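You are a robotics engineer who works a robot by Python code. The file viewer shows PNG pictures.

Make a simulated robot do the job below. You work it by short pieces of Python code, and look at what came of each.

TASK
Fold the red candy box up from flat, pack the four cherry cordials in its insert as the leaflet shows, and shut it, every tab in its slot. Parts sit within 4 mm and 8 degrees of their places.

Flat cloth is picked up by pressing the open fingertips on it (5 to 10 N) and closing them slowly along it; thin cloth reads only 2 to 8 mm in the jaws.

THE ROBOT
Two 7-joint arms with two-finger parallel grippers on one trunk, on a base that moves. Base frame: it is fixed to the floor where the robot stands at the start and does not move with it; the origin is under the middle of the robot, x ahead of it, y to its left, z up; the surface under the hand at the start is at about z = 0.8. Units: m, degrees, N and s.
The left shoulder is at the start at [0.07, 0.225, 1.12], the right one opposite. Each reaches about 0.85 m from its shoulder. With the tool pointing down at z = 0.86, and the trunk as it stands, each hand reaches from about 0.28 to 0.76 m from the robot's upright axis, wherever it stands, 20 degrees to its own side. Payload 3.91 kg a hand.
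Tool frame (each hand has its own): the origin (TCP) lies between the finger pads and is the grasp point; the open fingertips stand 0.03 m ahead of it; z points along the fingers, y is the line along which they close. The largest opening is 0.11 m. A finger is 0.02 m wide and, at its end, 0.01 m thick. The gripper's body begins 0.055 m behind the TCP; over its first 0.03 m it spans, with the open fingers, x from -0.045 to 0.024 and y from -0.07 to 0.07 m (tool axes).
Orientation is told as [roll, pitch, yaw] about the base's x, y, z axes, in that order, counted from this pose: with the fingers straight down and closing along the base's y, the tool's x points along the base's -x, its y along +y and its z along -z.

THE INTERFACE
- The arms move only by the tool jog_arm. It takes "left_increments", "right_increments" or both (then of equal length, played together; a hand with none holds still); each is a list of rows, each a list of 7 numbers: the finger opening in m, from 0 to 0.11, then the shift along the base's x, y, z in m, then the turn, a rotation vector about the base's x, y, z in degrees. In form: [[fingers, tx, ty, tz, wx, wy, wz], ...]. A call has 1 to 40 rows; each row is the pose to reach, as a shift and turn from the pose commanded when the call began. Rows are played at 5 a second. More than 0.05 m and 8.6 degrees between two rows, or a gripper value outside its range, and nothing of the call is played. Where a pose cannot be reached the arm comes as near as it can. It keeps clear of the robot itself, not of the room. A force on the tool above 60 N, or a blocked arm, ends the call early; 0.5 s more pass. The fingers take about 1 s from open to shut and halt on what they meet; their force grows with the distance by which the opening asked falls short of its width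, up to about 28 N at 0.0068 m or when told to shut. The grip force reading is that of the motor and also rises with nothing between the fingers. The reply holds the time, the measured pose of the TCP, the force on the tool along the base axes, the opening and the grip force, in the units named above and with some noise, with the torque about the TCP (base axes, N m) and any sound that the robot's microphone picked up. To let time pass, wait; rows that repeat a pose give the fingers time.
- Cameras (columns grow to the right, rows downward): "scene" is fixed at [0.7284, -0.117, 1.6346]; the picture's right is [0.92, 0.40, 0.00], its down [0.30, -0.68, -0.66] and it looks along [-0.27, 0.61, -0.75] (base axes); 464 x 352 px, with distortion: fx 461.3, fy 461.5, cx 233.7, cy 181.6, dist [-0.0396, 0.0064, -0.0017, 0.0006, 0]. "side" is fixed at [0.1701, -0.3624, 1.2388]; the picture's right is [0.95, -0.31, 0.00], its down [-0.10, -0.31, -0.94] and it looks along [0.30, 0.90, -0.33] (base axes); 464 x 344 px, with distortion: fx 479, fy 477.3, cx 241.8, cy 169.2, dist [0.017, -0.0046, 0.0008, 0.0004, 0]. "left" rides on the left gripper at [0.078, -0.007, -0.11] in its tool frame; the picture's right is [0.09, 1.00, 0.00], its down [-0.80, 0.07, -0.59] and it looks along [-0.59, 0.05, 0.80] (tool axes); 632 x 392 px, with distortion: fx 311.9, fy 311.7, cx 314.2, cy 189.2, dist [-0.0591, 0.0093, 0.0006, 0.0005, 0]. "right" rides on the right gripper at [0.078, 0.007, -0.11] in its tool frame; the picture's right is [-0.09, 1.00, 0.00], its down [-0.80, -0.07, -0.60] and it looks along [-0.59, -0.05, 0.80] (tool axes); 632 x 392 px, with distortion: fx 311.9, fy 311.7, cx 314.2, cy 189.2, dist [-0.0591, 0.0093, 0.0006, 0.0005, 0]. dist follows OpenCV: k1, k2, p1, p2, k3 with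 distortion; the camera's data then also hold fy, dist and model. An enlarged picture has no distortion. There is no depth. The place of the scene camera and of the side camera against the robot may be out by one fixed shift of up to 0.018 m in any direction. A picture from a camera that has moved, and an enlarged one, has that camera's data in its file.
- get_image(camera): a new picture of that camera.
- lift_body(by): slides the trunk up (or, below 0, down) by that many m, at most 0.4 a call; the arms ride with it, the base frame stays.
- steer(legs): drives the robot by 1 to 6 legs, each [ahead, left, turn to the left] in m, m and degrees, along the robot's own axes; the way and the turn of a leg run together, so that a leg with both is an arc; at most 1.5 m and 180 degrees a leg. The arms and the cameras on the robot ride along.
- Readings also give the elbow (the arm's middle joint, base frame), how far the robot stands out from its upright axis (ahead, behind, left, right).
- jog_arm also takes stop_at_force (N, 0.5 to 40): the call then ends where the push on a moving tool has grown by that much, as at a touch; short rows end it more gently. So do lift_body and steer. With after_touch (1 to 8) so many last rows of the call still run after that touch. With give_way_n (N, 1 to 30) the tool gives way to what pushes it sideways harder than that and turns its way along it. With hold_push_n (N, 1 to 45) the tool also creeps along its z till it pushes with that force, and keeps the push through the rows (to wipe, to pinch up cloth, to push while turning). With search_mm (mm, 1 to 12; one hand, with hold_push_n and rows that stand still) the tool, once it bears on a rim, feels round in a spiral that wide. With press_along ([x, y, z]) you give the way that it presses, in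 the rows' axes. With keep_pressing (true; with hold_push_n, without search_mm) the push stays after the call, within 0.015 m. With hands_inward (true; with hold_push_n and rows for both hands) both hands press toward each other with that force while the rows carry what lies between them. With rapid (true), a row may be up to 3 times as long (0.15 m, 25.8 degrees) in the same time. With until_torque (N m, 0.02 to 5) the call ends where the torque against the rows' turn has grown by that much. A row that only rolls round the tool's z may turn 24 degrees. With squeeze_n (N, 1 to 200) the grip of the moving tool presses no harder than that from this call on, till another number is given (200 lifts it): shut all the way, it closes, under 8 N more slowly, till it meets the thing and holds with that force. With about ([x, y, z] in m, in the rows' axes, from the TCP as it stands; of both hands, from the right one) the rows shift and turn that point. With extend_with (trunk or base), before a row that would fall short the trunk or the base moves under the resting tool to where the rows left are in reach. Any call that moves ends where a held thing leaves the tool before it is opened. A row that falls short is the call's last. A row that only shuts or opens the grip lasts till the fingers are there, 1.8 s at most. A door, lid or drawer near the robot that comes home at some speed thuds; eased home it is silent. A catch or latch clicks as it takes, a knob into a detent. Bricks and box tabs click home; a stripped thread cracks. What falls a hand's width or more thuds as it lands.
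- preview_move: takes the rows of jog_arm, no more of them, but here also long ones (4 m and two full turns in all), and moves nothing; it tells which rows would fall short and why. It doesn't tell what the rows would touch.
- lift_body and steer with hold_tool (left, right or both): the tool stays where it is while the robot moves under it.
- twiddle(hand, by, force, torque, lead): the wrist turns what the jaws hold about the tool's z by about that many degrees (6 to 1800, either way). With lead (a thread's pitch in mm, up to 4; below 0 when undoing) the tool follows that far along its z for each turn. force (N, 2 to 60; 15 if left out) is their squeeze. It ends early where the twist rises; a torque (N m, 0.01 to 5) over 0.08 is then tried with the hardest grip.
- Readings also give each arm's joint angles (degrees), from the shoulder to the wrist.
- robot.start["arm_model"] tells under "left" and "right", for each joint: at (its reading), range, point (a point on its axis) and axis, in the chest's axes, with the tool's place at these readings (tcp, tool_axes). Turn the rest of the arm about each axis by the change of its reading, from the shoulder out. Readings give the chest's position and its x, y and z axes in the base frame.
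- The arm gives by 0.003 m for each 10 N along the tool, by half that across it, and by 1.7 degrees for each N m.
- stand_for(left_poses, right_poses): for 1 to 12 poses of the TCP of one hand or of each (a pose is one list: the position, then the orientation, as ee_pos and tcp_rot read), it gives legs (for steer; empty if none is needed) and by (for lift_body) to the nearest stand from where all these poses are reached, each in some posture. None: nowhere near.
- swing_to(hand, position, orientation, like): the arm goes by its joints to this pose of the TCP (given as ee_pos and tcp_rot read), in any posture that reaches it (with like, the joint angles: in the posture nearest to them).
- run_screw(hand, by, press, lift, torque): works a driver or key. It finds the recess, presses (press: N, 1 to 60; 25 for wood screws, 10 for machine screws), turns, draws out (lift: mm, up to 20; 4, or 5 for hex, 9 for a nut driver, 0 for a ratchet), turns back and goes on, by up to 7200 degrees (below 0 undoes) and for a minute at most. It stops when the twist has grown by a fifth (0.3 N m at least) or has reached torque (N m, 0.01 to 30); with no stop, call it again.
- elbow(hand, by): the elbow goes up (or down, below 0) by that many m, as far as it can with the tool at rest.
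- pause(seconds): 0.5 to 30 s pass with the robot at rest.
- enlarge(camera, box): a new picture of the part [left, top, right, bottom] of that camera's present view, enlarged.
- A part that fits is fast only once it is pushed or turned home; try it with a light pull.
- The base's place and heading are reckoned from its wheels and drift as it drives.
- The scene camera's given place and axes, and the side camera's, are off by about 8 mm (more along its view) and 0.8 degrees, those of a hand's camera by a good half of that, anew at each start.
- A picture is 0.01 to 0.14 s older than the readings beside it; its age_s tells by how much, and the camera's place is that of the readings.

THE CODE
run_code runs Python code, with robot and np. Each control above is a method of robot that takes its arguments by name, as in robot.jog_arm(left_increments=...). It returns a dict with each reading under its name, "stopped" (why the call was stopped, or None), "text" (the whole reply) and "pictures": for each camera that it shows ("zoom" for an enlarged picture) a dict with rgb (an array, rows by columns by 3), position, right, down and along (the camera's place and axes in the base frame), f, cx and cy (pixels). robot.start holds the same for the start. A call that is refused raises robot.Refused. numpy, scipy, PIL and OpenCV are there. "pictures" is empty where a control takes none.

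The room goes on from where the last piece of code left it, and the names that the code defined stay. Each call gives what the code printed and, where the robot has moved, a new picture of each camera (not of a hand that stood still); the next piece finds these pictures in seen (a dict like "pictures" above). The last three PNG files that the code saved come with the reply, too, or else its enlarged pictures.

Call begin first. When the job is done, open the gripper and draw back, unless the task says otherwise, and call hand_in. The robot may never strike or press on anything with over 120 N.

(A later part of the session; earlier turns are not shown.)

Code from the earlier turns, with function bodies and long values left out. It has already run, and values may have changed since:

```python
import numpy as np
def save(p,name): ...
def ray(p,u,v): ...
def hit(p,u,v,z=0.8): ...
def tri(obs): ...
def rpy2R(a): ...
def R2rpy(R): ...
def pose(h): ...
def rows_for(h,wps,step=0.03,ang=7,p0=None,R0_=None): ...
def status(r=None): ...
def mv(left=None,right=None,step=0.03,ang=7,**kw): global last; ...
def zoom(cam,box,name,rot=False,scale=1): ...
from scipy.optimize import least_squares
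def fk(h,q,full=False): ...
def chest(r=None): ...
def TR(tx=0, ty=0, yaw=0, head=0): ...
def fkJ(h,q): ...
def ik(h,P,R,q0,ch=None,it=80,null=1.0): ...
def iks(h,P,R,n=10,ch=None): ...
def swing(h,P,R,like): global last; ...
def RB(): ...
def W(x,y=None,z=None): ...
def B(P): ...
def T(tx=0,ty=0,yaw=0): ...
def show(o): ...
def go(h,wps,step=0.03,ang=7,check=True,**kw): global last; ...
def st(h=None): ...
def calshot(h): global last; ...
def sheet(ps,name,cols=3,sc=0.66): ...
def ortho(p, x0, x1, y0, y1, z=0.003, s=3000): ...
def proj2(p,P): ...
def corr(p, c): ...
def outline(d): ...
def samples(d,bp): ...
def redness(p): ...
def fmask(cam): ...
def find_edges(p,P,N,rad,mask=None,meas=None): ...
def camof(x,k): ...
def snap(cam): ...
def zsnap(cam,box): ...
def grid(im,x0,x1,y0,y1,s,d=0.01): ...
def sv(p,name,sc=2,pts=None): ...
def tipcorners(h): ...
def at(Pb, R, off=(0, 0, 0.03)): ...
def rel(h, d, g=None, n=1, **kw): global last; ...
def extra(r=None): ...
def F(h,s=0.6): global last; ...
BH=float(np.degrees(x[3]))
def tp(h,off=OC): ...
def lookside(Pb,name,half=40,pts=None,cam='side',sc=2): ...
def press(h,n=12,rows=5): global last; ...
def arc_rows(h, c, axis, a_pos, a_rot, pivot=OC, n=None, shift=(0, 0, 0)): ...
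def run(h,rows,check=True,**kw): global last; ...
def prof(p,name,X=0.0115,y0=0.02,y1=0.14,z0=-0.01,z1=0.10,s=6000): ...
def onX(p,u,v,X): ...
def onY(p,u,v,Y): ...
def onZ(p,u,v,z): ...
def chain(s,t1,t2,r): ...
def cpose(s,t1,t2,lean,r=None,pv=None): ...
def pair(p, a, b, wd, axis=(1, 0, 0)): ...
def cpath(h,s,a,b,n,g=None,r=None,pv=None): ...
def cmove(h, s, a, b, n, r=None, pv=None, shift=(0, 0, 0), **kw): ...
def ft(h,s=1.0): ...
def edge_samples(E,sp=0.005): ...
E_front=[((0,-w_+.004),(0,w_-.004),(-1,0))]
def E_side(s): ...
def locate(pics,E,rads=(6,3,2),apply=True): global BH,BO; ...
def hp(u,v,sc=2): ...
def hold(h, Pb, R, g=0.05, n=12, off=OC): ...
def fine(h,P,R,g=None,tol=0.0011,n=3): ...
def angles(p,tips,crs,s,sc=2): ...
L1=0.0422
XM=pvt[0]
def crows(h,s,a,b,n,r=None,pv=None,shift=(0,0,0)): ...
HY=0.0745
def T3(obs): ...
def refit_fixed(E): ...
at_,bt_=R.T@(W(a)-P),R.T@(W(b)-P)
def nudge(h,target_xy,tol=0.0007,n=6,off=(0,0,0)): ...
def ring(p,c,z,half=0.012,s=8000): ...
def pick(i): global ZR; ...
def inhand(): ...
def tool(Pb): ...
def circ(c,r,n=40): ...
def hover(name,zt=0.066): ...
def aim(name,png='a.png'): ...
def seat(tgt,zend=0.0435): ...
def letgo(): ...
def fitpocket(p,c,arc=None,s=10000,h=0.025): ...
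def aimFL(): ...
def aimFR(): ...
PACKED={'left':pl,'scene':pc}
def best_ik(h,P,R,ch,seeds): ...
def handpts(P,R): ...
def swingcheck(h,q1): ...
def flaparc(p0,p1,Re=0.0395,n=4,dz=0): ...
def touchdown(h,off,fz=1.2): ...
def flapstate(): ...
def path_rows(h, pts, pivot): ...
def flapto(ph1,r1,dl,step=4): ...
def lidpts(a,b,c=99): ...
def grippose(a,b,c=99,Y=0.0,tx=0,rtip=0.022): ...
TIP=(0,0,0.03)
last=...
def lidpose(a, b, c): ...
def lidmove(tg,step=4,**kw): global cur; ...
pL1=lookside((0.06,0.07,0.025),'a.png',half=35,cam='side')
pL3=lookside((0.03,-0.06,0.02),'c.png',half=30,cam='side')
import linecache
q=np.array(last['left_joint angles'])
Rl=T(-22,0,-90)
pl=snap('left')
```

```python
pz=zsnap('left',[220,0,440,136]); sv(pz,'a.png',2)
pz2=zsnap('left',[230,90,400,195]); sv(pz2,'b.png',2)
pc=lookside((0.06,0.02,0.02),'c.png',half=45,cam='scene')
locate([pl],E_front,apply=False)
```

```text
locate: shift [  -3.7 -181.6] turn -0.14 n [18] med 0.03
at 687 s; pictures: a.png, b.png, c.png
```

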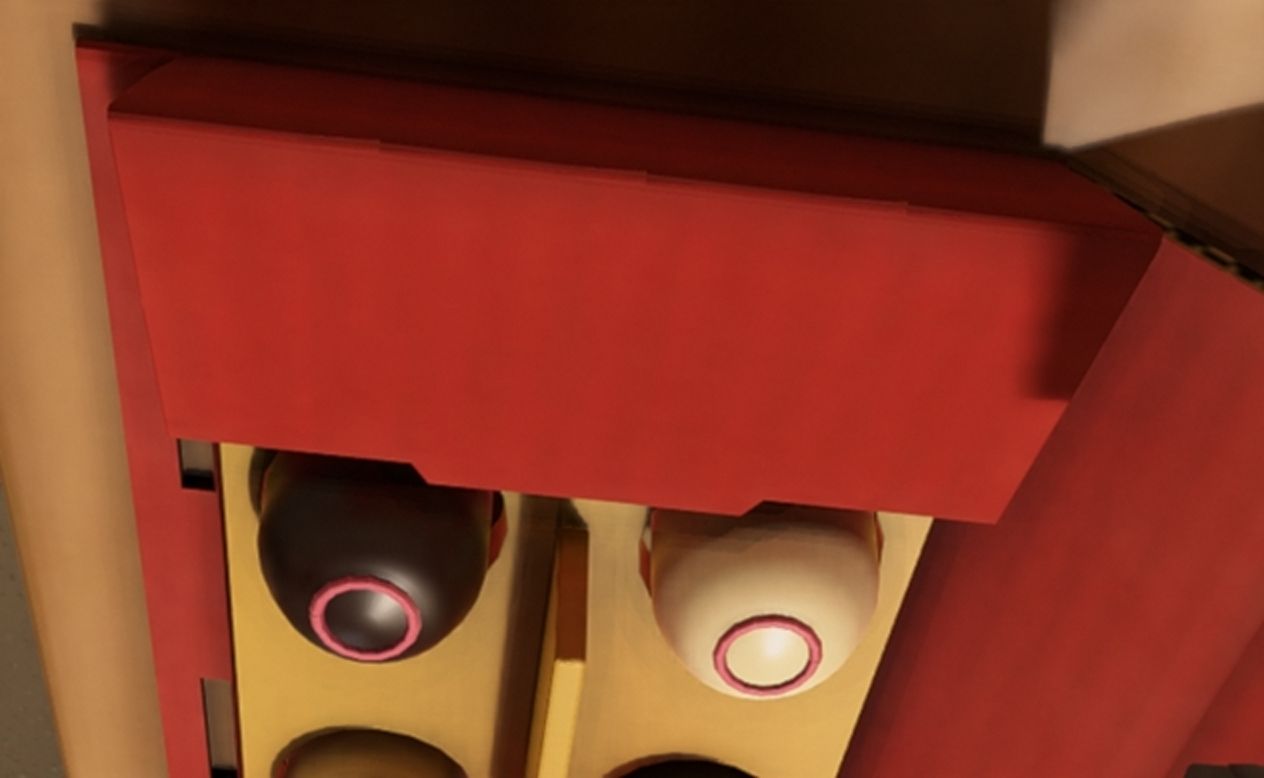

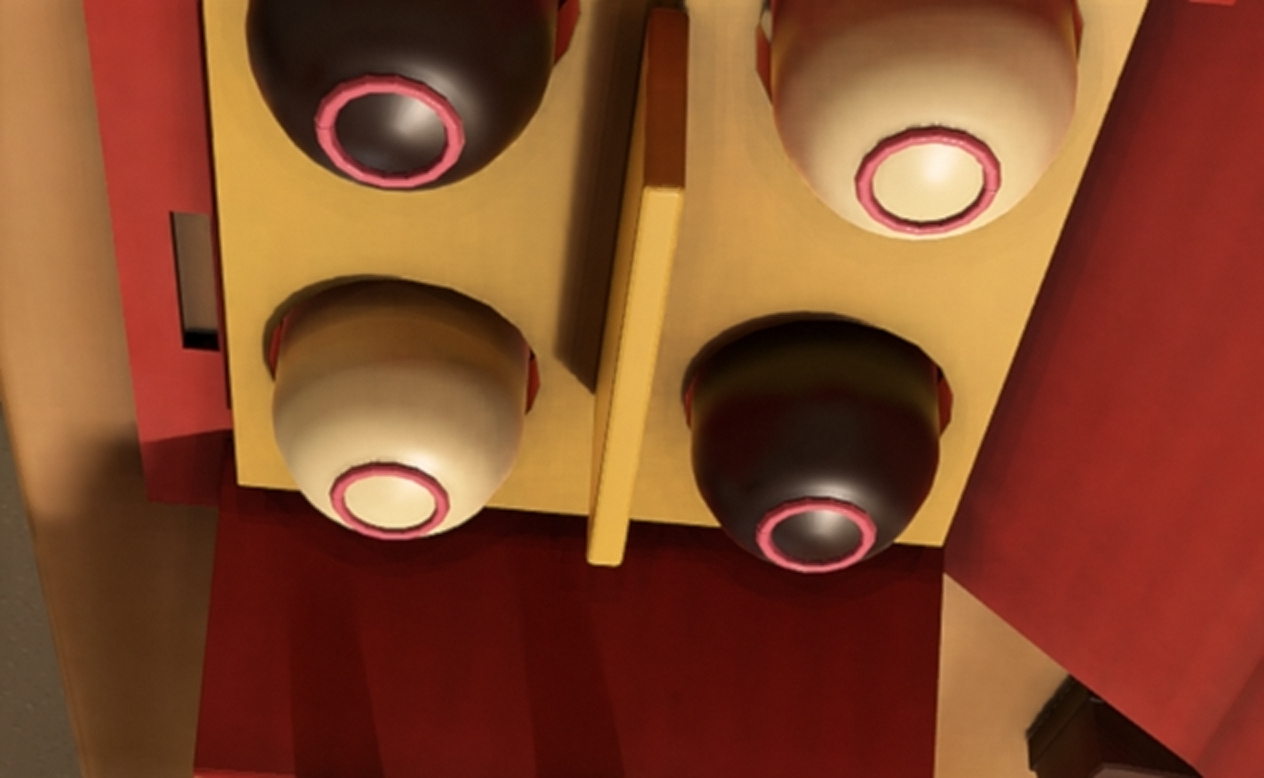

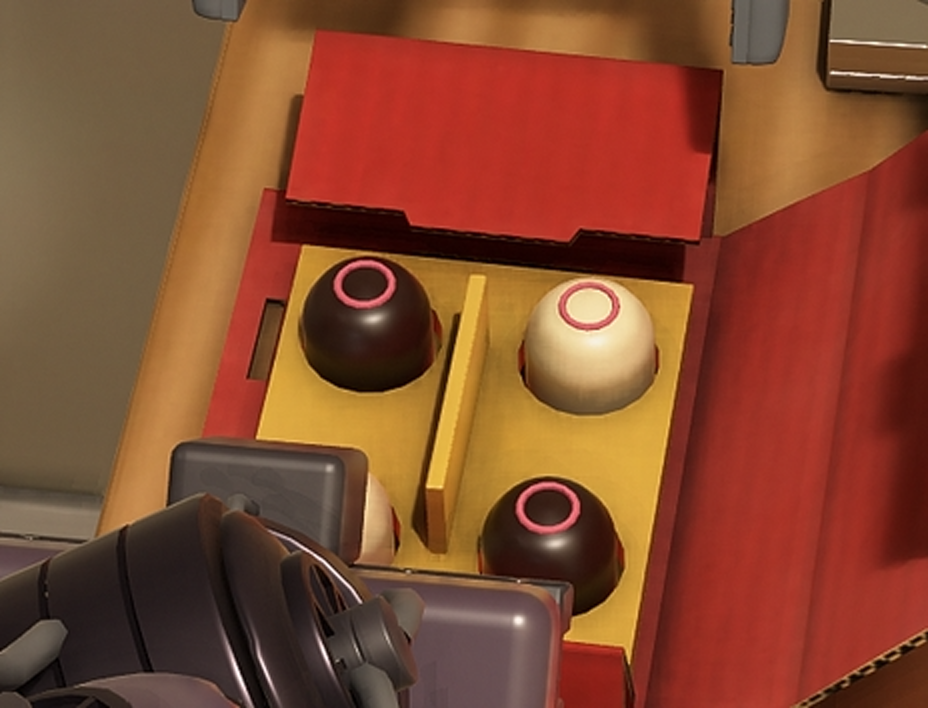

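```python
print('base FL corner',(onZ(pz,*hp(77,46),0.003)*1000).round(1),'scene',(onZ(pc,*hp(266,188),0.003)*1000).round(1))
print('base FR corner',(onZ(pz2,*hp(148,500),0.003)*1000).round(1))
print('slot L inner end',(onZ(pz,*hp(183,488),0.003)*1000).round(1),'slot R',(onZ(pz2,*hp(171,211),0.003)*1000).round(1),(onZ(pz2,*hp(183,347),0.003)*1000).round(1))
print('wall root front',(onZ(pz,*hp(178,55),0.002)*1000).round(1))
print('tips',pair(pz,hp(167,436),hp(996,523),0.0945)); print('ridge',pair(pz,hp(108,108),hp(1164,234),0.0945))
angles(pz,[(167,436),(996,523)],[(108,108),(1164,234)],1)
print('tri edge front',T3([(pz,167,436,2),(pc,286,199,2)]),'rear',T3([(pz,996,523,2),(pc,701,240,2)]))
print('tri ridge front',T3([(pz,108,112,2),(pc,316,30,2)]),'rear',T3([(pz,1164,238,2),(pc,723,70,2)]))
for z in (0.013,0.0155): print('insert right corners',(onZ(pz2,*hp(239,485),z)*1000).round(1),(onZ(pz2,*hp(942,546),z)*1000).round(1),'left corners (scene)',(onZ(pc,*hp(303,246),z)*1000).round(1),(onZ(pc,*hp(692,284),z)*1000).round(1))
print('handle',(onZ(pz2,*hp(664,188),0.036)*1000).round(1),(onZ(pz2,*hp(605,565),0.036)*1000).round(1))
print(np.array(at_)*1000,np.array(bt_)*1000)
```

```text
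base FL corner [ 1.6 78.2  3. ] scene [ 3.5 78.3  3. ]
base FR corner [ -0.3 -70.4   3. ]
slot L inner end [ 7.6 21.   3. ] slot R [  7.2 -15.    3. ] [  6.8 -38.4   3. ]
wall root front [12.  77.9  2. ]
tips (array([12.3076, 51.0378, 29.6605]), array([106.7997,  50.3681,  30.209 ]))
ridge (array([12.9963, 93.8757, 40.5027]), array([107.4834,  92.926 ,  41.0622]))
tip [59.5537 50.7029 29.9348] crease [60.2398 93.4008 40.7824] t1 64.30538006249361 t2 194.25478351799816 L 43.59300558605274 44.05964921060163
tri edge front (array([13.5437, 52.1946, 30.8931]), [array([ 4.3, -0.2]), array([-1.9, -0.5])]) rear (array([107.4154,  51.076 ,  30.9076]), [array([ 3.9, -0.1]), array([-1.8,  0.4])])
tri ridge front (array([13.9404, 94.238 , 41.586 ]), [array([4.2, 0. ]), array([-1.4, -0.4])]) rear (array([107.8775,  92.977 ,  41.6201]), [array([ 2.7, -0.2]), array([-0.9,  0.3])])
insert right corners [ 14.1 -52.1  13. ] [103.7 -53.1  13. ] left corners (scene) [17.1 53.7 13. ] [106.1  53.3  13. ]
insert right corners [ 14.5 -48.8  15.5] [102.9 -49.8  15.5] left corners (scene) [17.6 51.6 15.5] [106.3  51.2  15.5]
handle [60.  28.4 36. ] [ 59.4 -31.1  36. ]
[ 52.1066 -44.2722  34.9319] [52.5195 45.0544 35.0871]
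at 687 s; pictures: none, as the robot has not moved
```

```python
BO=W((0.00065,0.0039,0)); BH=BH-0.6
print('base FL',(onZ(pz,*hp(77,46),0.003)*1000).round(1),'FR',(onZ(pz2,*hp(148,500),0.003)*1000).round(1))
t1,t2,tm,cr=angles(pz,[(167,436),(996,523)],[(108,108),(1164,234)],1)
XM=tm[0]/1000; L1=0.0420; R3=0.024; PV3=(0.0058,0,0.0258)
c2,s2=np.cos(np.radians(t2)),np.sin(np.radians(t2))
tmid=tm/1000+0.0015*np.array([0,-s2,c2])     # mid-plane of the flap at its free edge
print('mid edge',tmid*1000,'model',chain(1,t1,t2,0.043)*1000)
sol=least_squares(lambda x:(chain(1,x[0],x[1],0.043)-tmid)[1:]*1000,[t1,t2]); t1,t2=sol.x; print(t1,t2)
P,R=cpose(1,t1,t2,-45,R3,PV3)
print((handpts(P,R)*1000).round()[[0,2,4,6,12,13,14,15]])
print(robot.preview_move(left_increments=rows_for('left',[(P+[0,0,0.02],R,0.106),(P,R),cpose(1,65,214,-25,R3,PV3),cpose(1,74,232,-7,R3,PV3),cpose(1,90,249,10,R3,PV3)]))['text'])
go('left',[(P+[0,0,0.022],R,0.106)],step=0.015,ang=5); fine('left',P+[0,0,0.02],R); st('left')
pl=snap('left'); sv(pl,'a.png',2)
```

```text
base FL [ 0.2 74.3  3. ] FR [ -0.2 -74.3   3. ]
tip [58.4783 47.4628 29.9906] crease [58.7145 90.1482 40.8307] t1 68.30430692773963 t2 194.24929818846377 L 42.32932493355572 44.04094234895809
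mid edge [58.4783 47.832  28.5367] model [58.4783 48.3494 29.9407]
69.78558460762467 196.72757257661763
[[-12.  87. 127.]
 [128.  87. 127.]
 [-12. 136.  78.]
 [128. 136.  78.]
 [ 38. 215.  49.]
 [ 38. 243.  78.]
 [ 78. 215.  49.]
 [ 78. 243.  78.]]
every row is in reach
left B [58.6 80.7 76.6] tip [58.6 59.5 55.4] rpy [  0.4 -45.  -90.6] F [-0.2  0.7  0.2] w 0.1053 g 0.0 q [44, 79, -87, 114, -33, 17, 25]
at 689 s; pictures: scene, left, side, a.png
```

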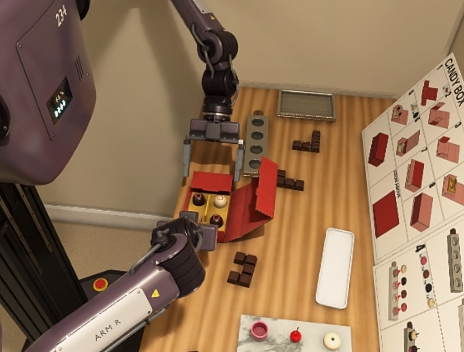

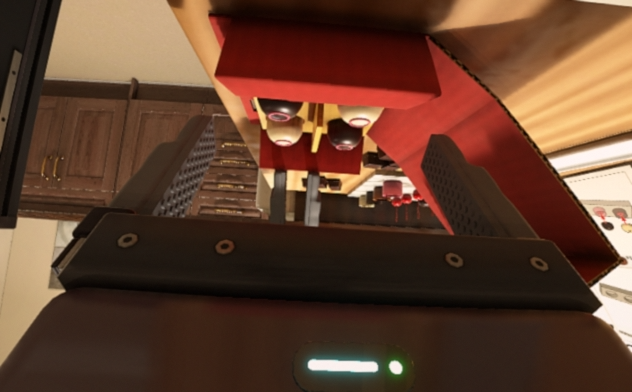

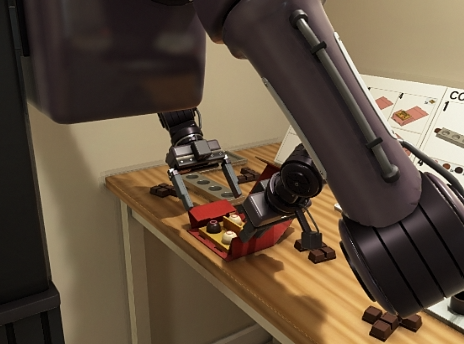

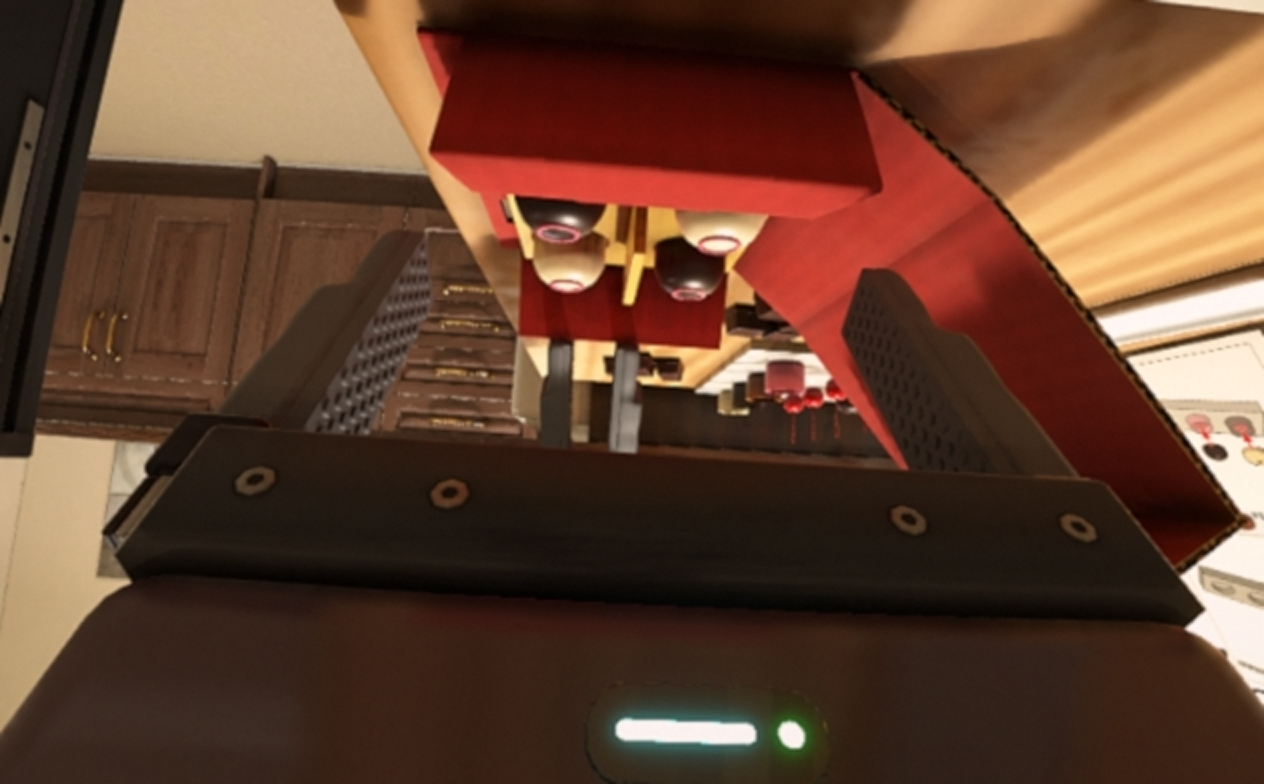

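```python
print('base FL',(onZ(pl,*hp(420,33),0.003)*1000).round(1),'ridge',pair(pl,hp(431,152),hp(882,190),0.0945))
go('left',[(P+[0,0,0.002],R)],step=0.005,stop_at_force=5); extra(); fine('left',P,R); print(tp('left',PV3)*1000,chain(1,t1,t2,R3)*1000)
rel('left',(0,0,0),g=0.08,n=4,squeeze_n=14); st('left')
assert 0.091<last['left_grip_width']<0.096
ft('left'); print(tp('left',PV3)*1000)
pb=lookside((0.05,0.065,0.025),'a.png',half=32)
pc=lookside((0.06,0.05,0.025),'b.png',half=36,cam='scene')
```

```text
base FL [ 1.8 73.9  3. ] ridge (array([12.8292, 89.5987, 41.9923]), array([107.3288,  89.5066,  42.1699]))
[58.979  66.7267 34.305 ] [58.4783 66.028  34.0053]
left B [59.7 81.2 56.6] tip [59.5 60.  35.4] rpy [ -0.3 -45.  -90.1] F [-1.6 -0.4  0.6] w 0.0928 g 12.5 q [47, 76, -93, 111, -31, 18, 24]
left F [-2.2  0.1  0.3] T [ 0.04 -0.02 -0.12]
[60.2829 66.6294 35.231 ]
at 695 s; pictures: scene, left, side, a.png, b.png
```

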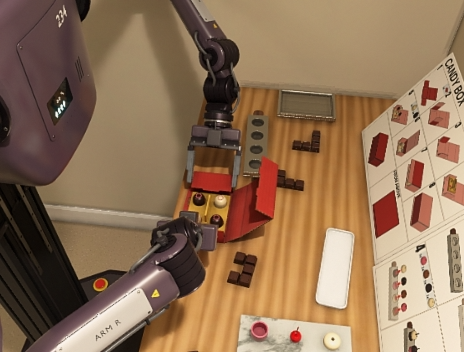

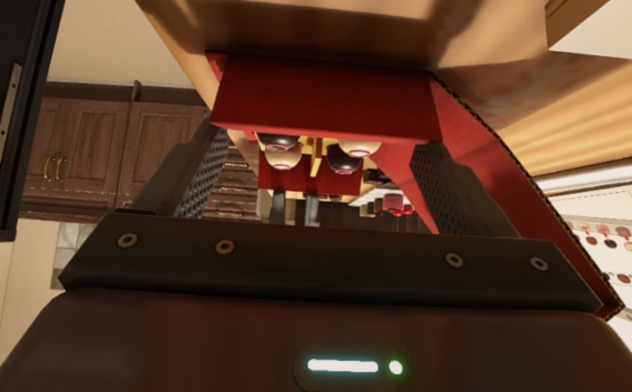

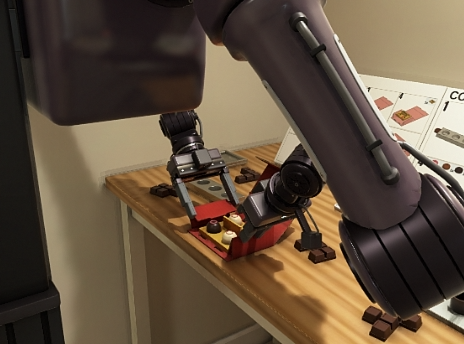

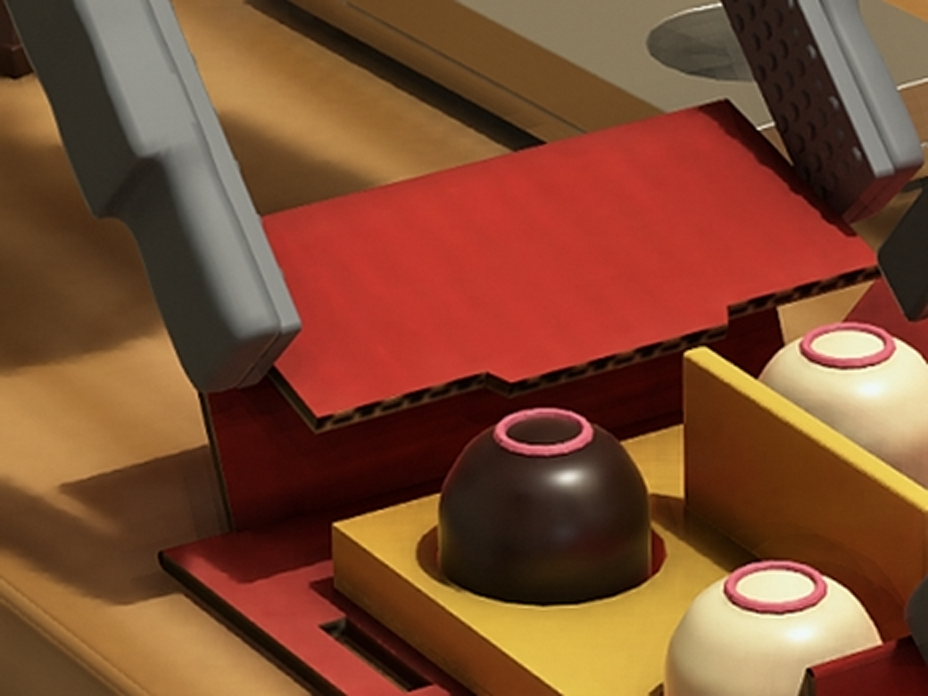

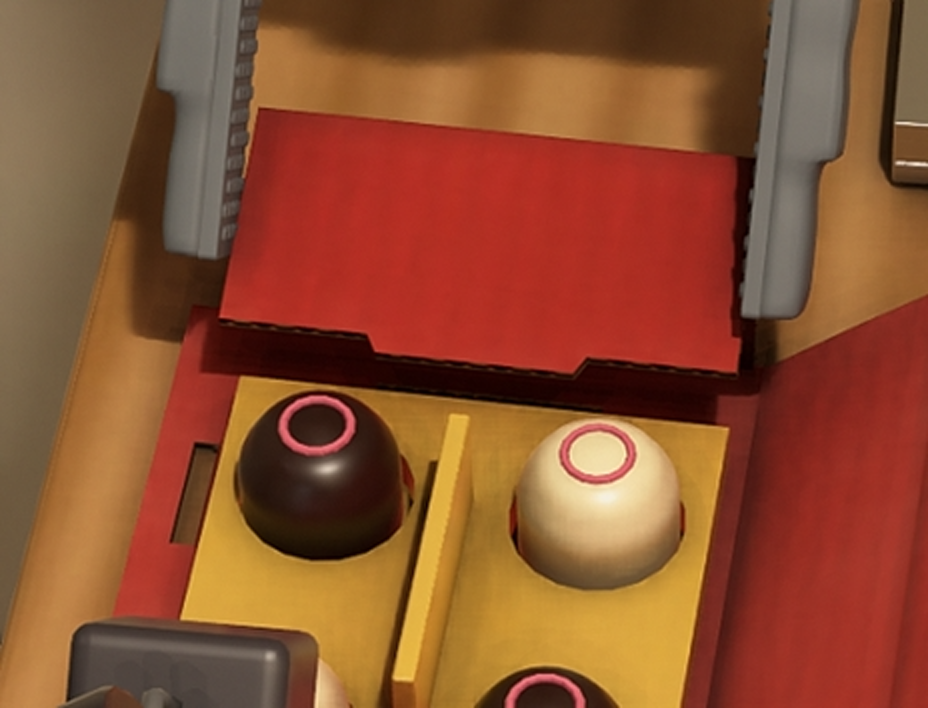

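```python
rel('left',(0.001,0,0),g=0.08,n=3,squeeze_n=200); ft('left',0.6)
def rep(t1_,t2_):
    ft('left',0.7); print('pivot',(tp('left',PV3)*1000).round(1),'model',(chain(1,t1_,t2_,R3)*1000).round(1),'holder',(np.array(last['right_ft_force'])@RB()).round(1),(tp('right',TIP)*1000).round(1),'w',last['left_grip_width'])
off=-45-t2
cmove('left',1,(t1,t2,-45),(64,212,212+off),6,R3,PV3); rep(64,212)
pb=lookside((0.05,0.065,0.025),'a.png',half=32)
cmove('left',1,(64,212,212+off),(69,226,226+off),5,R3,PV3); rep(69,226)
pb=lookside((0.05,0.065,0.025),'b.png',half=32)
pc=lookside((0.06,0.05,0.025),'c.png',half=36,cam='scene')
```

```text
left F [-1.3  1.5  0.2] T [-0.01  0.   -0.26]
left F [-1.3 -0.8  0.4] T [-0.06  0.04 -0.26]
pivot [59.4 72.4 27.9] model [58.5 72.6 26.5] holder [ 0.9 -0.2 12.2] [ 45.2 -77.3  40.3] w 0.0927
left F [-1.6  0.6 -0.1] T [ 0.01  0.03 -0.3 ]
pivot [60.2 73.  25.1] model [58.5 72.9 23.4] holder [ 0.1  0.1 10.9] [ 46.8 -77.   41.3] w 0.0927
at 701 s; pictures: scene, left, side, a.png, b.png, c.png
```

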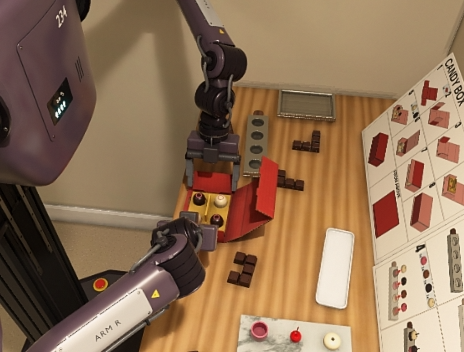

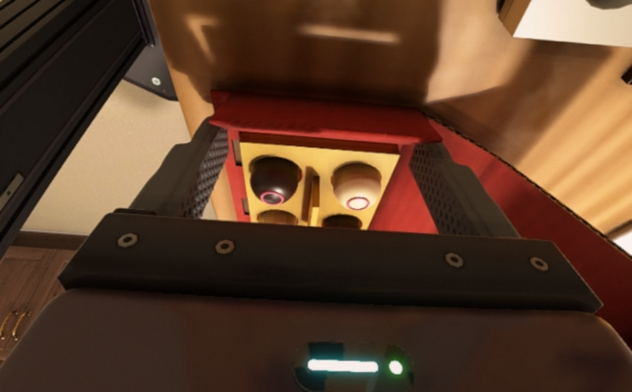

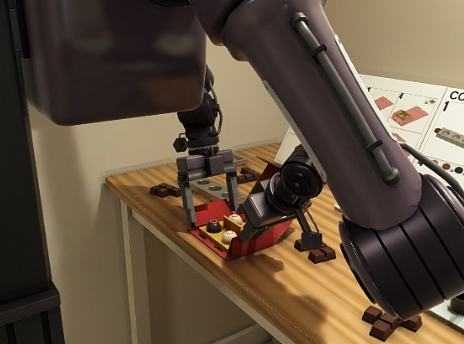

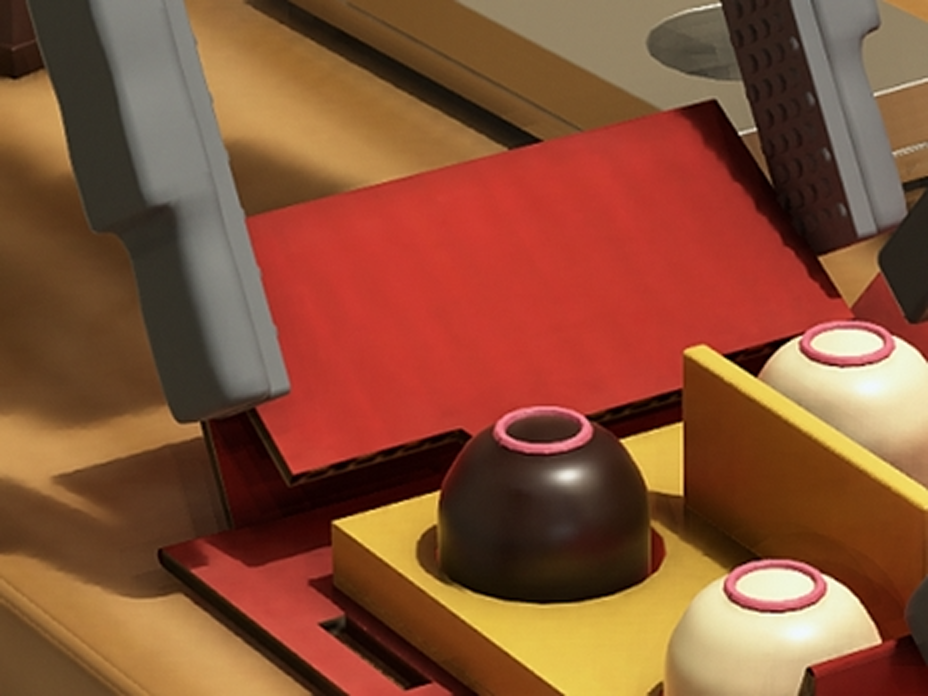

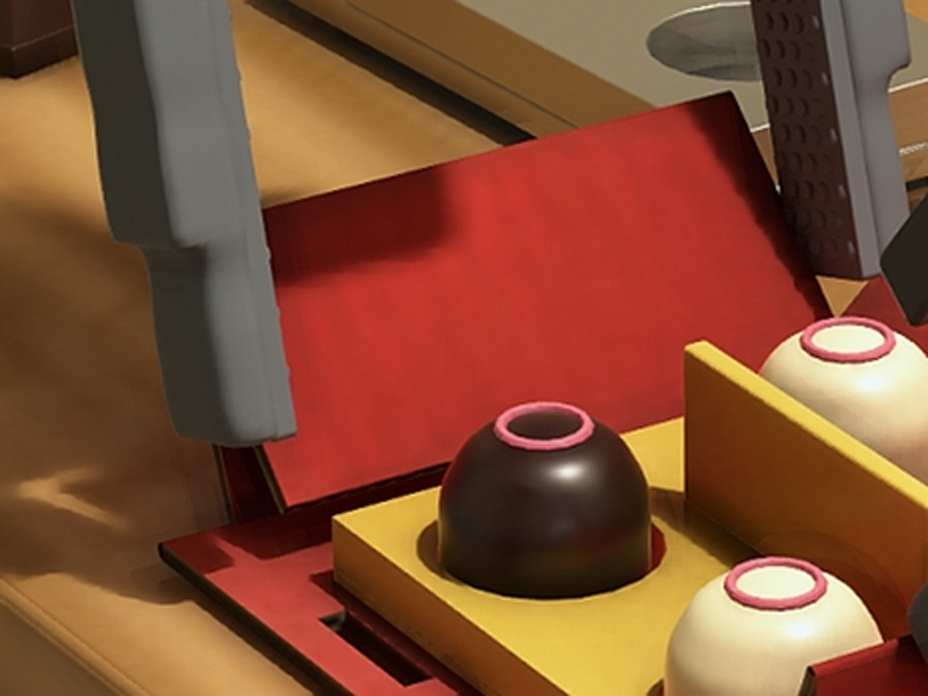

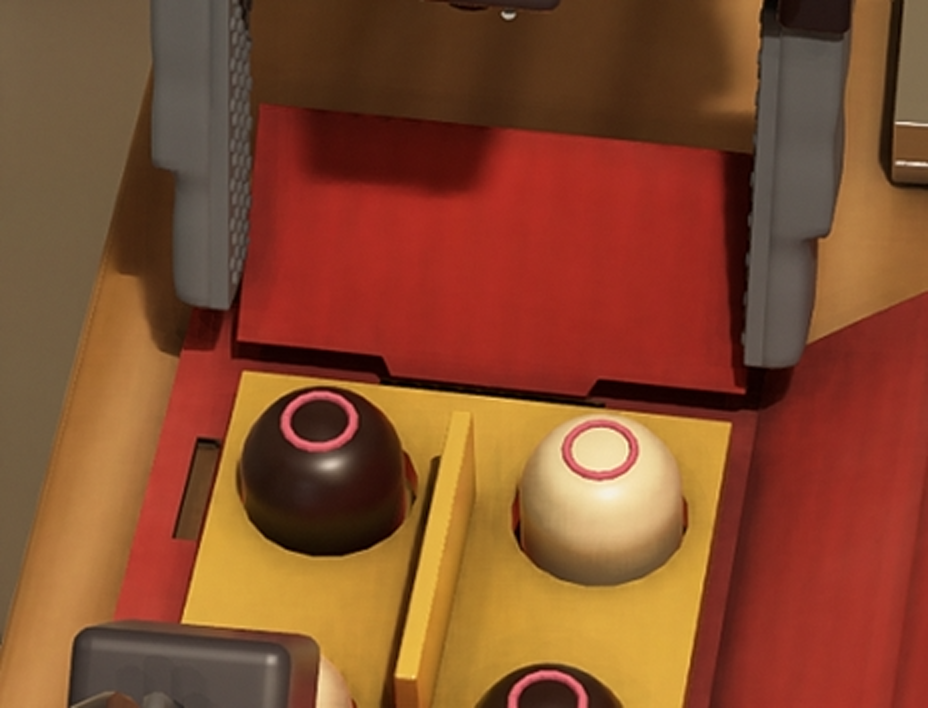

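```python
cB=onX(pb,*hp(163,545),0.0005); print('base corner (side)',(cB*1000).round(1))
e1=onX(pb,*hp(288,507),0.012); print('flap corner outer (side)',(e1*1000).round(1),'rel',((e1-cB)*1000+[0,74.5,3]).round(1))
print('tri',T3([(pb,288,507,2),(pc,237,340,2)]),'base',T3([(pb,163,545,2),(pc,192,306,2)]))
m=chain(1,69,226,0.043); print('model outer corner',((m+0.0015*np.array([0,np.sin(np.radians(226)),-np.cos(np.radians(226))]))*1000).round(1))
last=robot.jog_arm(left_increments=[[0.08,*map(float,RB()@np.array([-0.0004,0,-0.001])),0,0,-0.6]]*2); ft('left'); print((tp('left',PV3)*1000).round(1)); st()
pb=lookside((0.03,0.06,0.012),'b.png',half=20)
pc=lookside((0.06,0.05,0.012),'c.png',half=30,cam='scene')
```

```text
base corner (side) [ 0.5 66.7  7.7]
flap corner outer (side) [12.  52.  16.2] rel [11.5 59.8 11.5]
tri (array([14.8482, 58.1247, 13.4666]), [array([-1.8, -1.8]), array([1. , 1.8])]) base (array([ 3.1879, 72.5297,  4.9317]), [array([-1.4, -1.4]), array([0.8, 1.4])])
model outer corner [58.5 58.6 10.8]
left F [3.5 0.2 1.4] T [-0.04  0.04  0.23]
[59.7 72.3 22.1]
left B [59.8 73.7 48.5] tip [59.7 65.6 19.6] rpy [ -0.2 -15.8 -90.4] F [3.5 0.2 1.4] w 0.0927 g 26.9 q [54, 66, -92, 119, -53, -17, 41]
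right B [ 46.9 -96.3  63.9] tip [ 46.8 -76.8  41.1] rpy [ -0.5 -40.4  91.2] F [ 0.6 -1.3 12.8] w 0.0195 g 0.1 q [13, 37, -52, 112, -54, -25, 28]
at 703 s; pictures: scene, side, b.png, c.png
```

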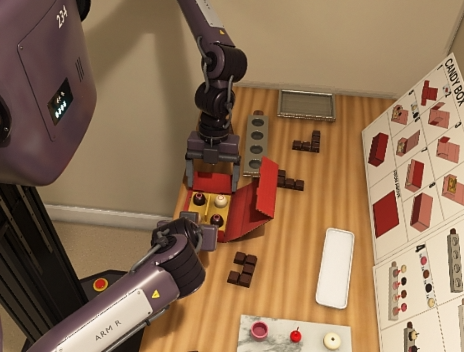

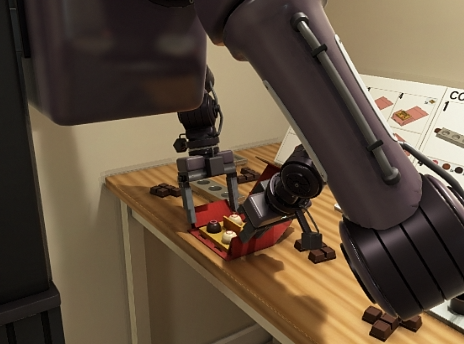

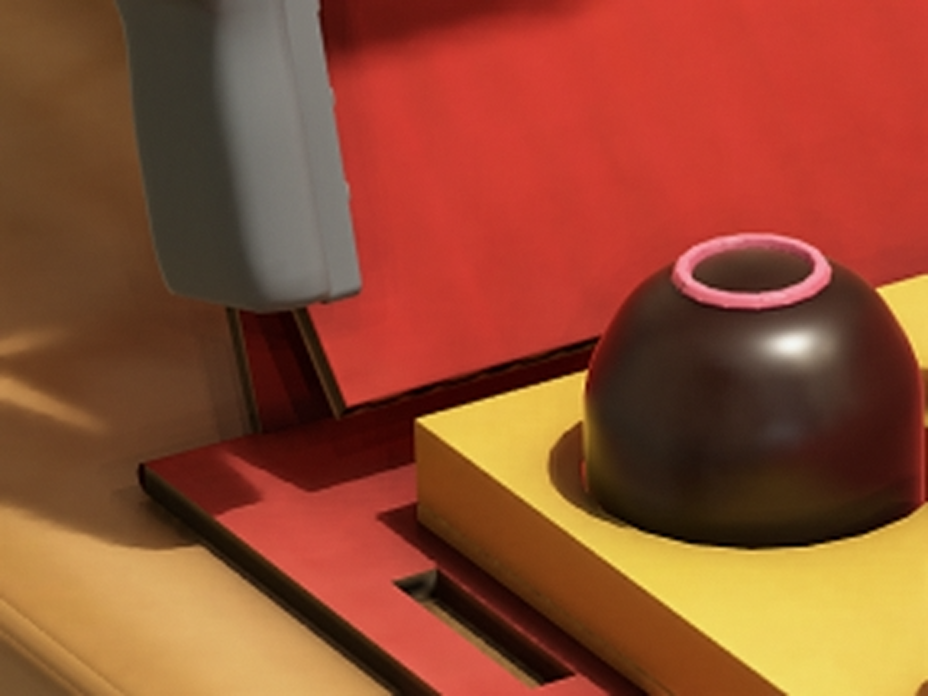

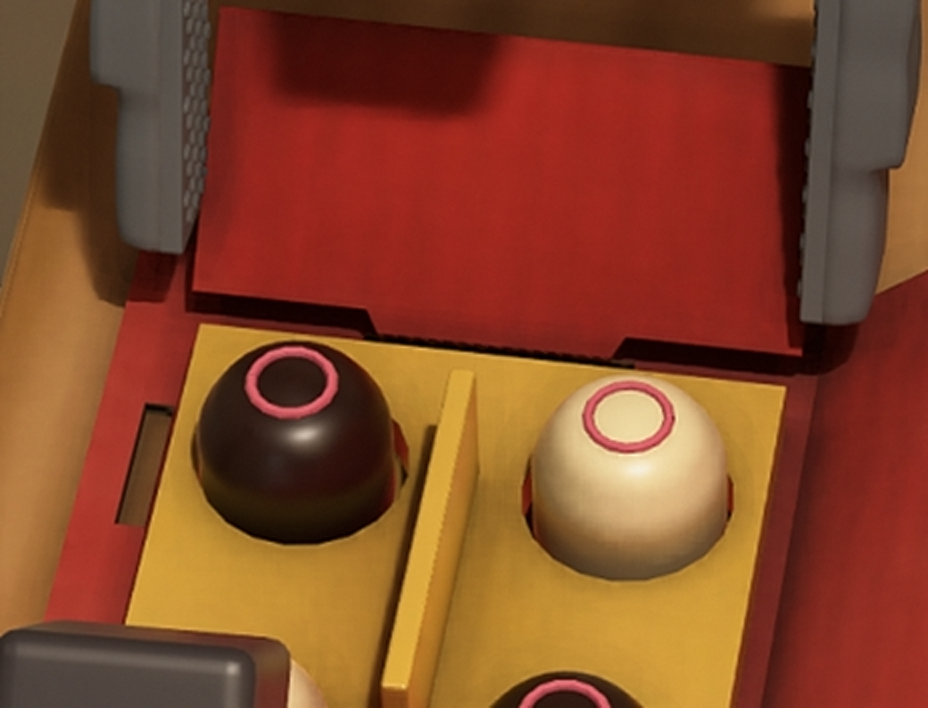

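```python
last=robot.jog_arm(left_increments=[[0.08,*map(float,RB()@np.array([0.0006,0,0.0])),0,0,0.28]]*2); ft('left',0.6)
cmove('left',1,(69,226,226+off),(76,234.5,234.5+off),4,R3,PV3,shift=(0,0,0.0004)); rep(76,234.5)
cmove('left',1,(76,234.5,234.5+off),(83,242,242+off),4,R3,PV3,shift=(0,0,0.0003)); rep(83,242)
pb=lookside((0.03,0.06,0.012),'b.png',half=20)
pc=lookside((0.06,0.05,0.012),'c.png',half=30,cam='scene')
```

```text
left F [ 2.4 -0.5  1.1] T [0.01 0.03 0.06]
left F [-0.8 -0.6 -0.3] T [ 0.    0.   -0.11]
pivot [61.  69.6 23.7] model [58.5 70.7 22.7] holder [ 0.5 -3.  12.2] [ 45.1 -76.5  39.2] w 0.0926
left F [-2.1  0.5 -0.4] T [-0.05 -0.15 -0.33]
pivot [60.5 67.4 23.4] model [58.5 68.4 22. ] holder [ 1.2 -1.2 10.9] [ 45.3 -76.4  39.1] w 0.0928
at 708 s; pictures: scene, left, side, b.png, c.png
```

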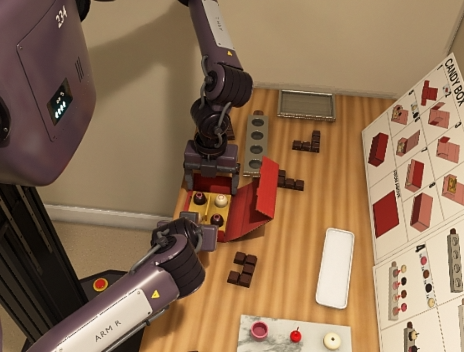

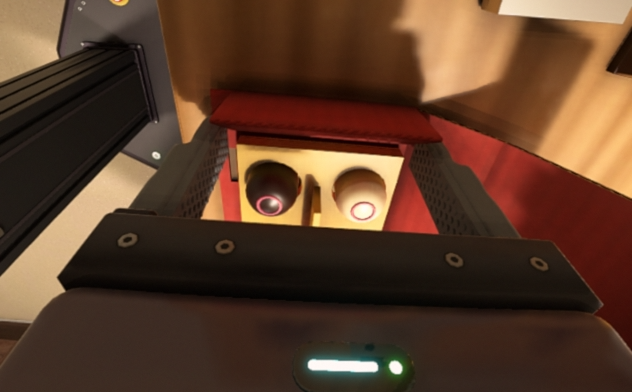

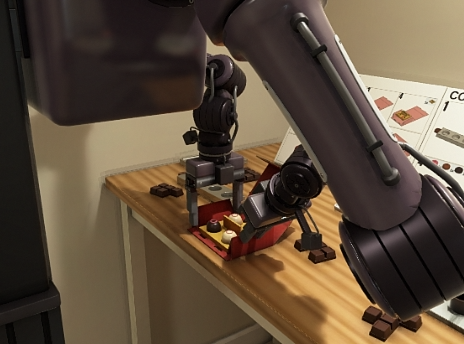

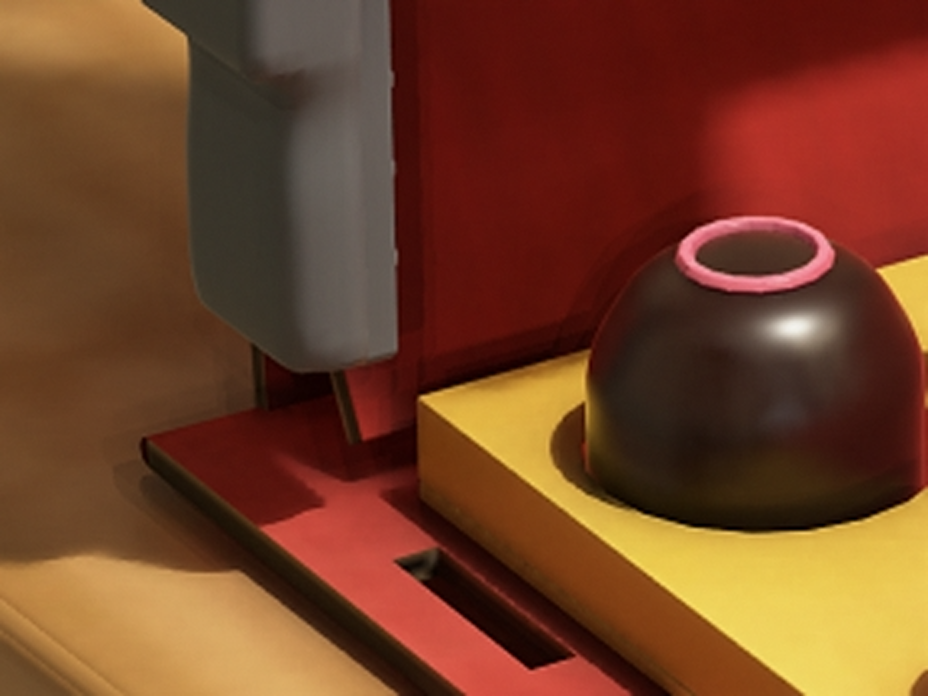

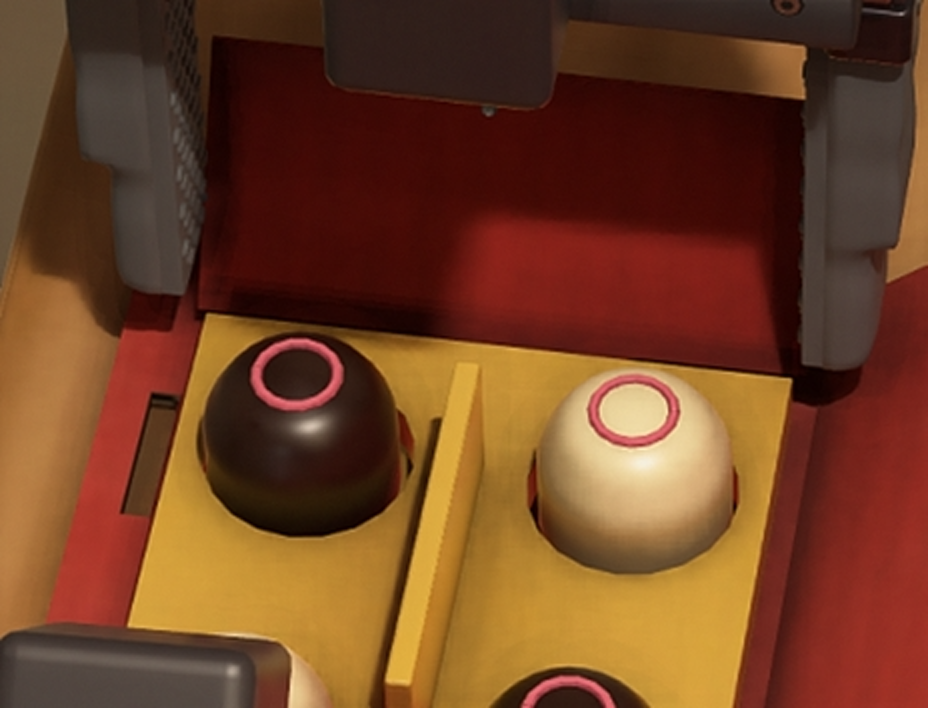

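```python
cmove('left',1,(83,242,242+off),(86,245,245+off),2,R3,PV3,shift=(0.0003,0.0003,-0.0015)); rep(86,245)
cmove('left',1,(86,245,245+off),(90,249,249+off),3,R3,PV3,shift=(0,0,-0.0005)); rep(90,249)
pb=lookside((0.03,0.06,0.012),'b.png',half=20)
pc=lookside((0.06,0.05,0.012),'c.png',half=30,cam='scene')
```

```text
left F [-2.7  0.9  0.7] T [-0.17 -0.12 -0.25]
pivot [61.5 66.4 19.6] model [58.5 67.3 21.6] holder [ 0.   0.  11.2] [ 46.4 -75.7  38.9] w 0.0928
left F [-2.3  2.6  4.8] T [-0.06 -0.13 -0.03]
pivot [62.1 66.2 21.7] model [58.5 65.9 21.1] holder [ 0.6 -0.8 11. ] [ 46.4 -75.8  38.8] w 0.0929
at 711 s; pictures: scene, left, side, b.png, c.png
```

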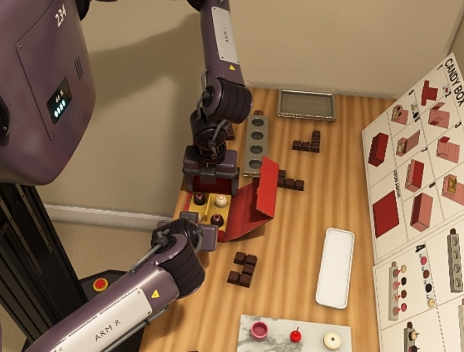

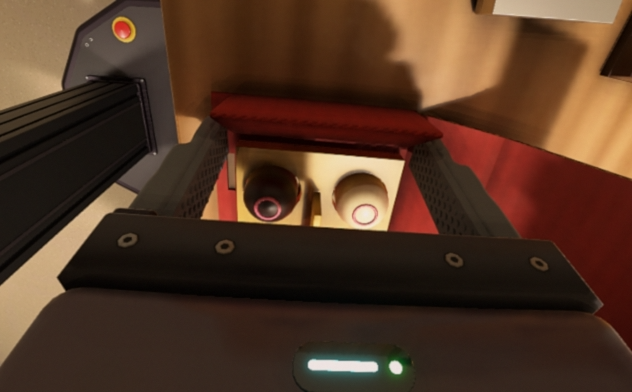

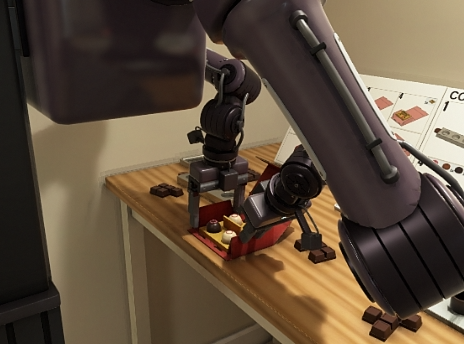

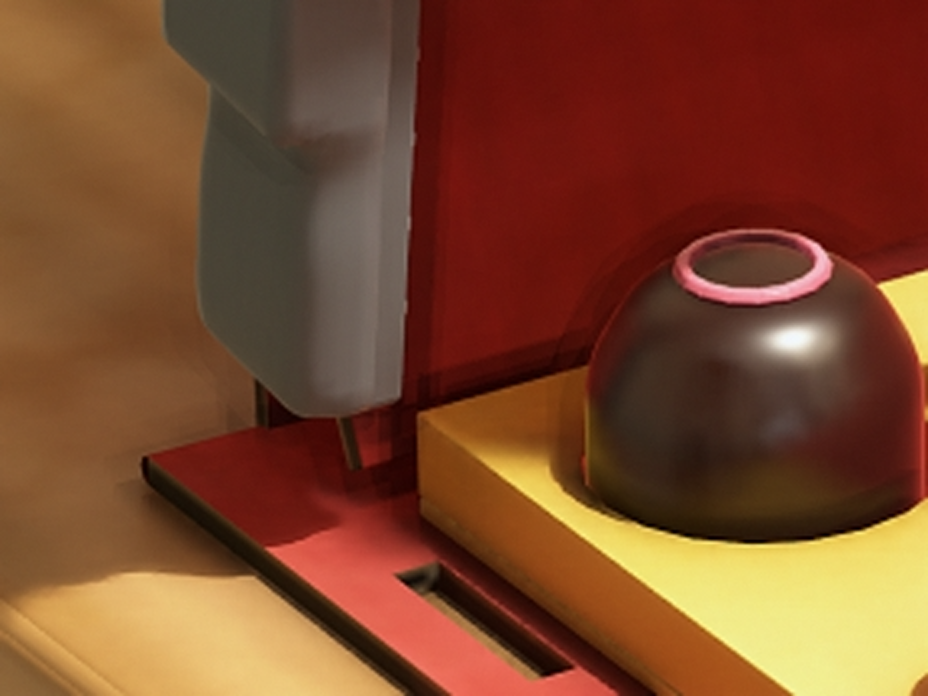

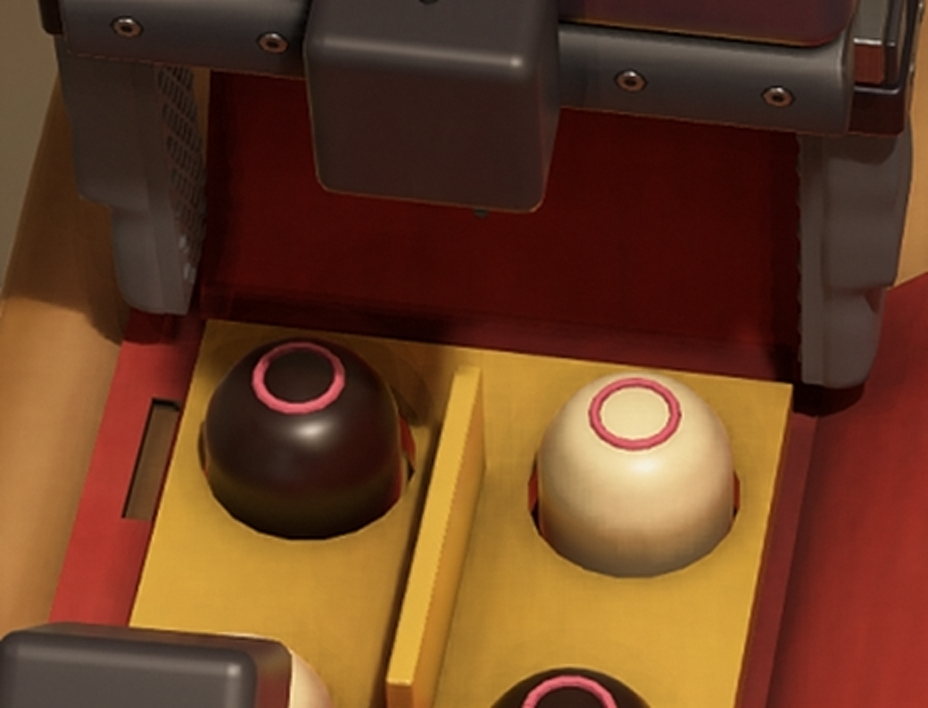

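```python
def foot(pb,root,ft_,corner):
    a=onX(pb,*hp(*root),0.0145); b=onX(pb,*hp(*ft_),0.0145); c=onX(pb,*hp(*corner),0.003)
    print('root',(a*1000).round(1),'foot',(b*1000).round(1),'corner',(c*1000).round(1),'foot-root',((b-a)*1000).round(1),'foot-corner',((b-c)*1000).round(1))
foot(pb,(263,427),(354,469),(147,458))
print(PACKED.keys() if isinstance(PACKED,dict) else type(PACKED))
pz=zsnap('left',[200,80,450,235]); sv(pz,'a.png',2)
pc=lookside((0.11,0.06,0.015),'c.png',half=22,cam='scene')
pb2=lookside((0.012,0.063,0.008),'b.png',half=12)
```

```text
root [14.5 71.   4.7] foot [14.5 55.1  7.1] corner [ 3.  70.9  4.9] foot-root [  0.  -15.9   2.4] foot-corner [ 11.5 -15.8   2.2]
dict_keys(['left', 'scene'])
at 711 s; pictures: a.png, c.png, b.png
```

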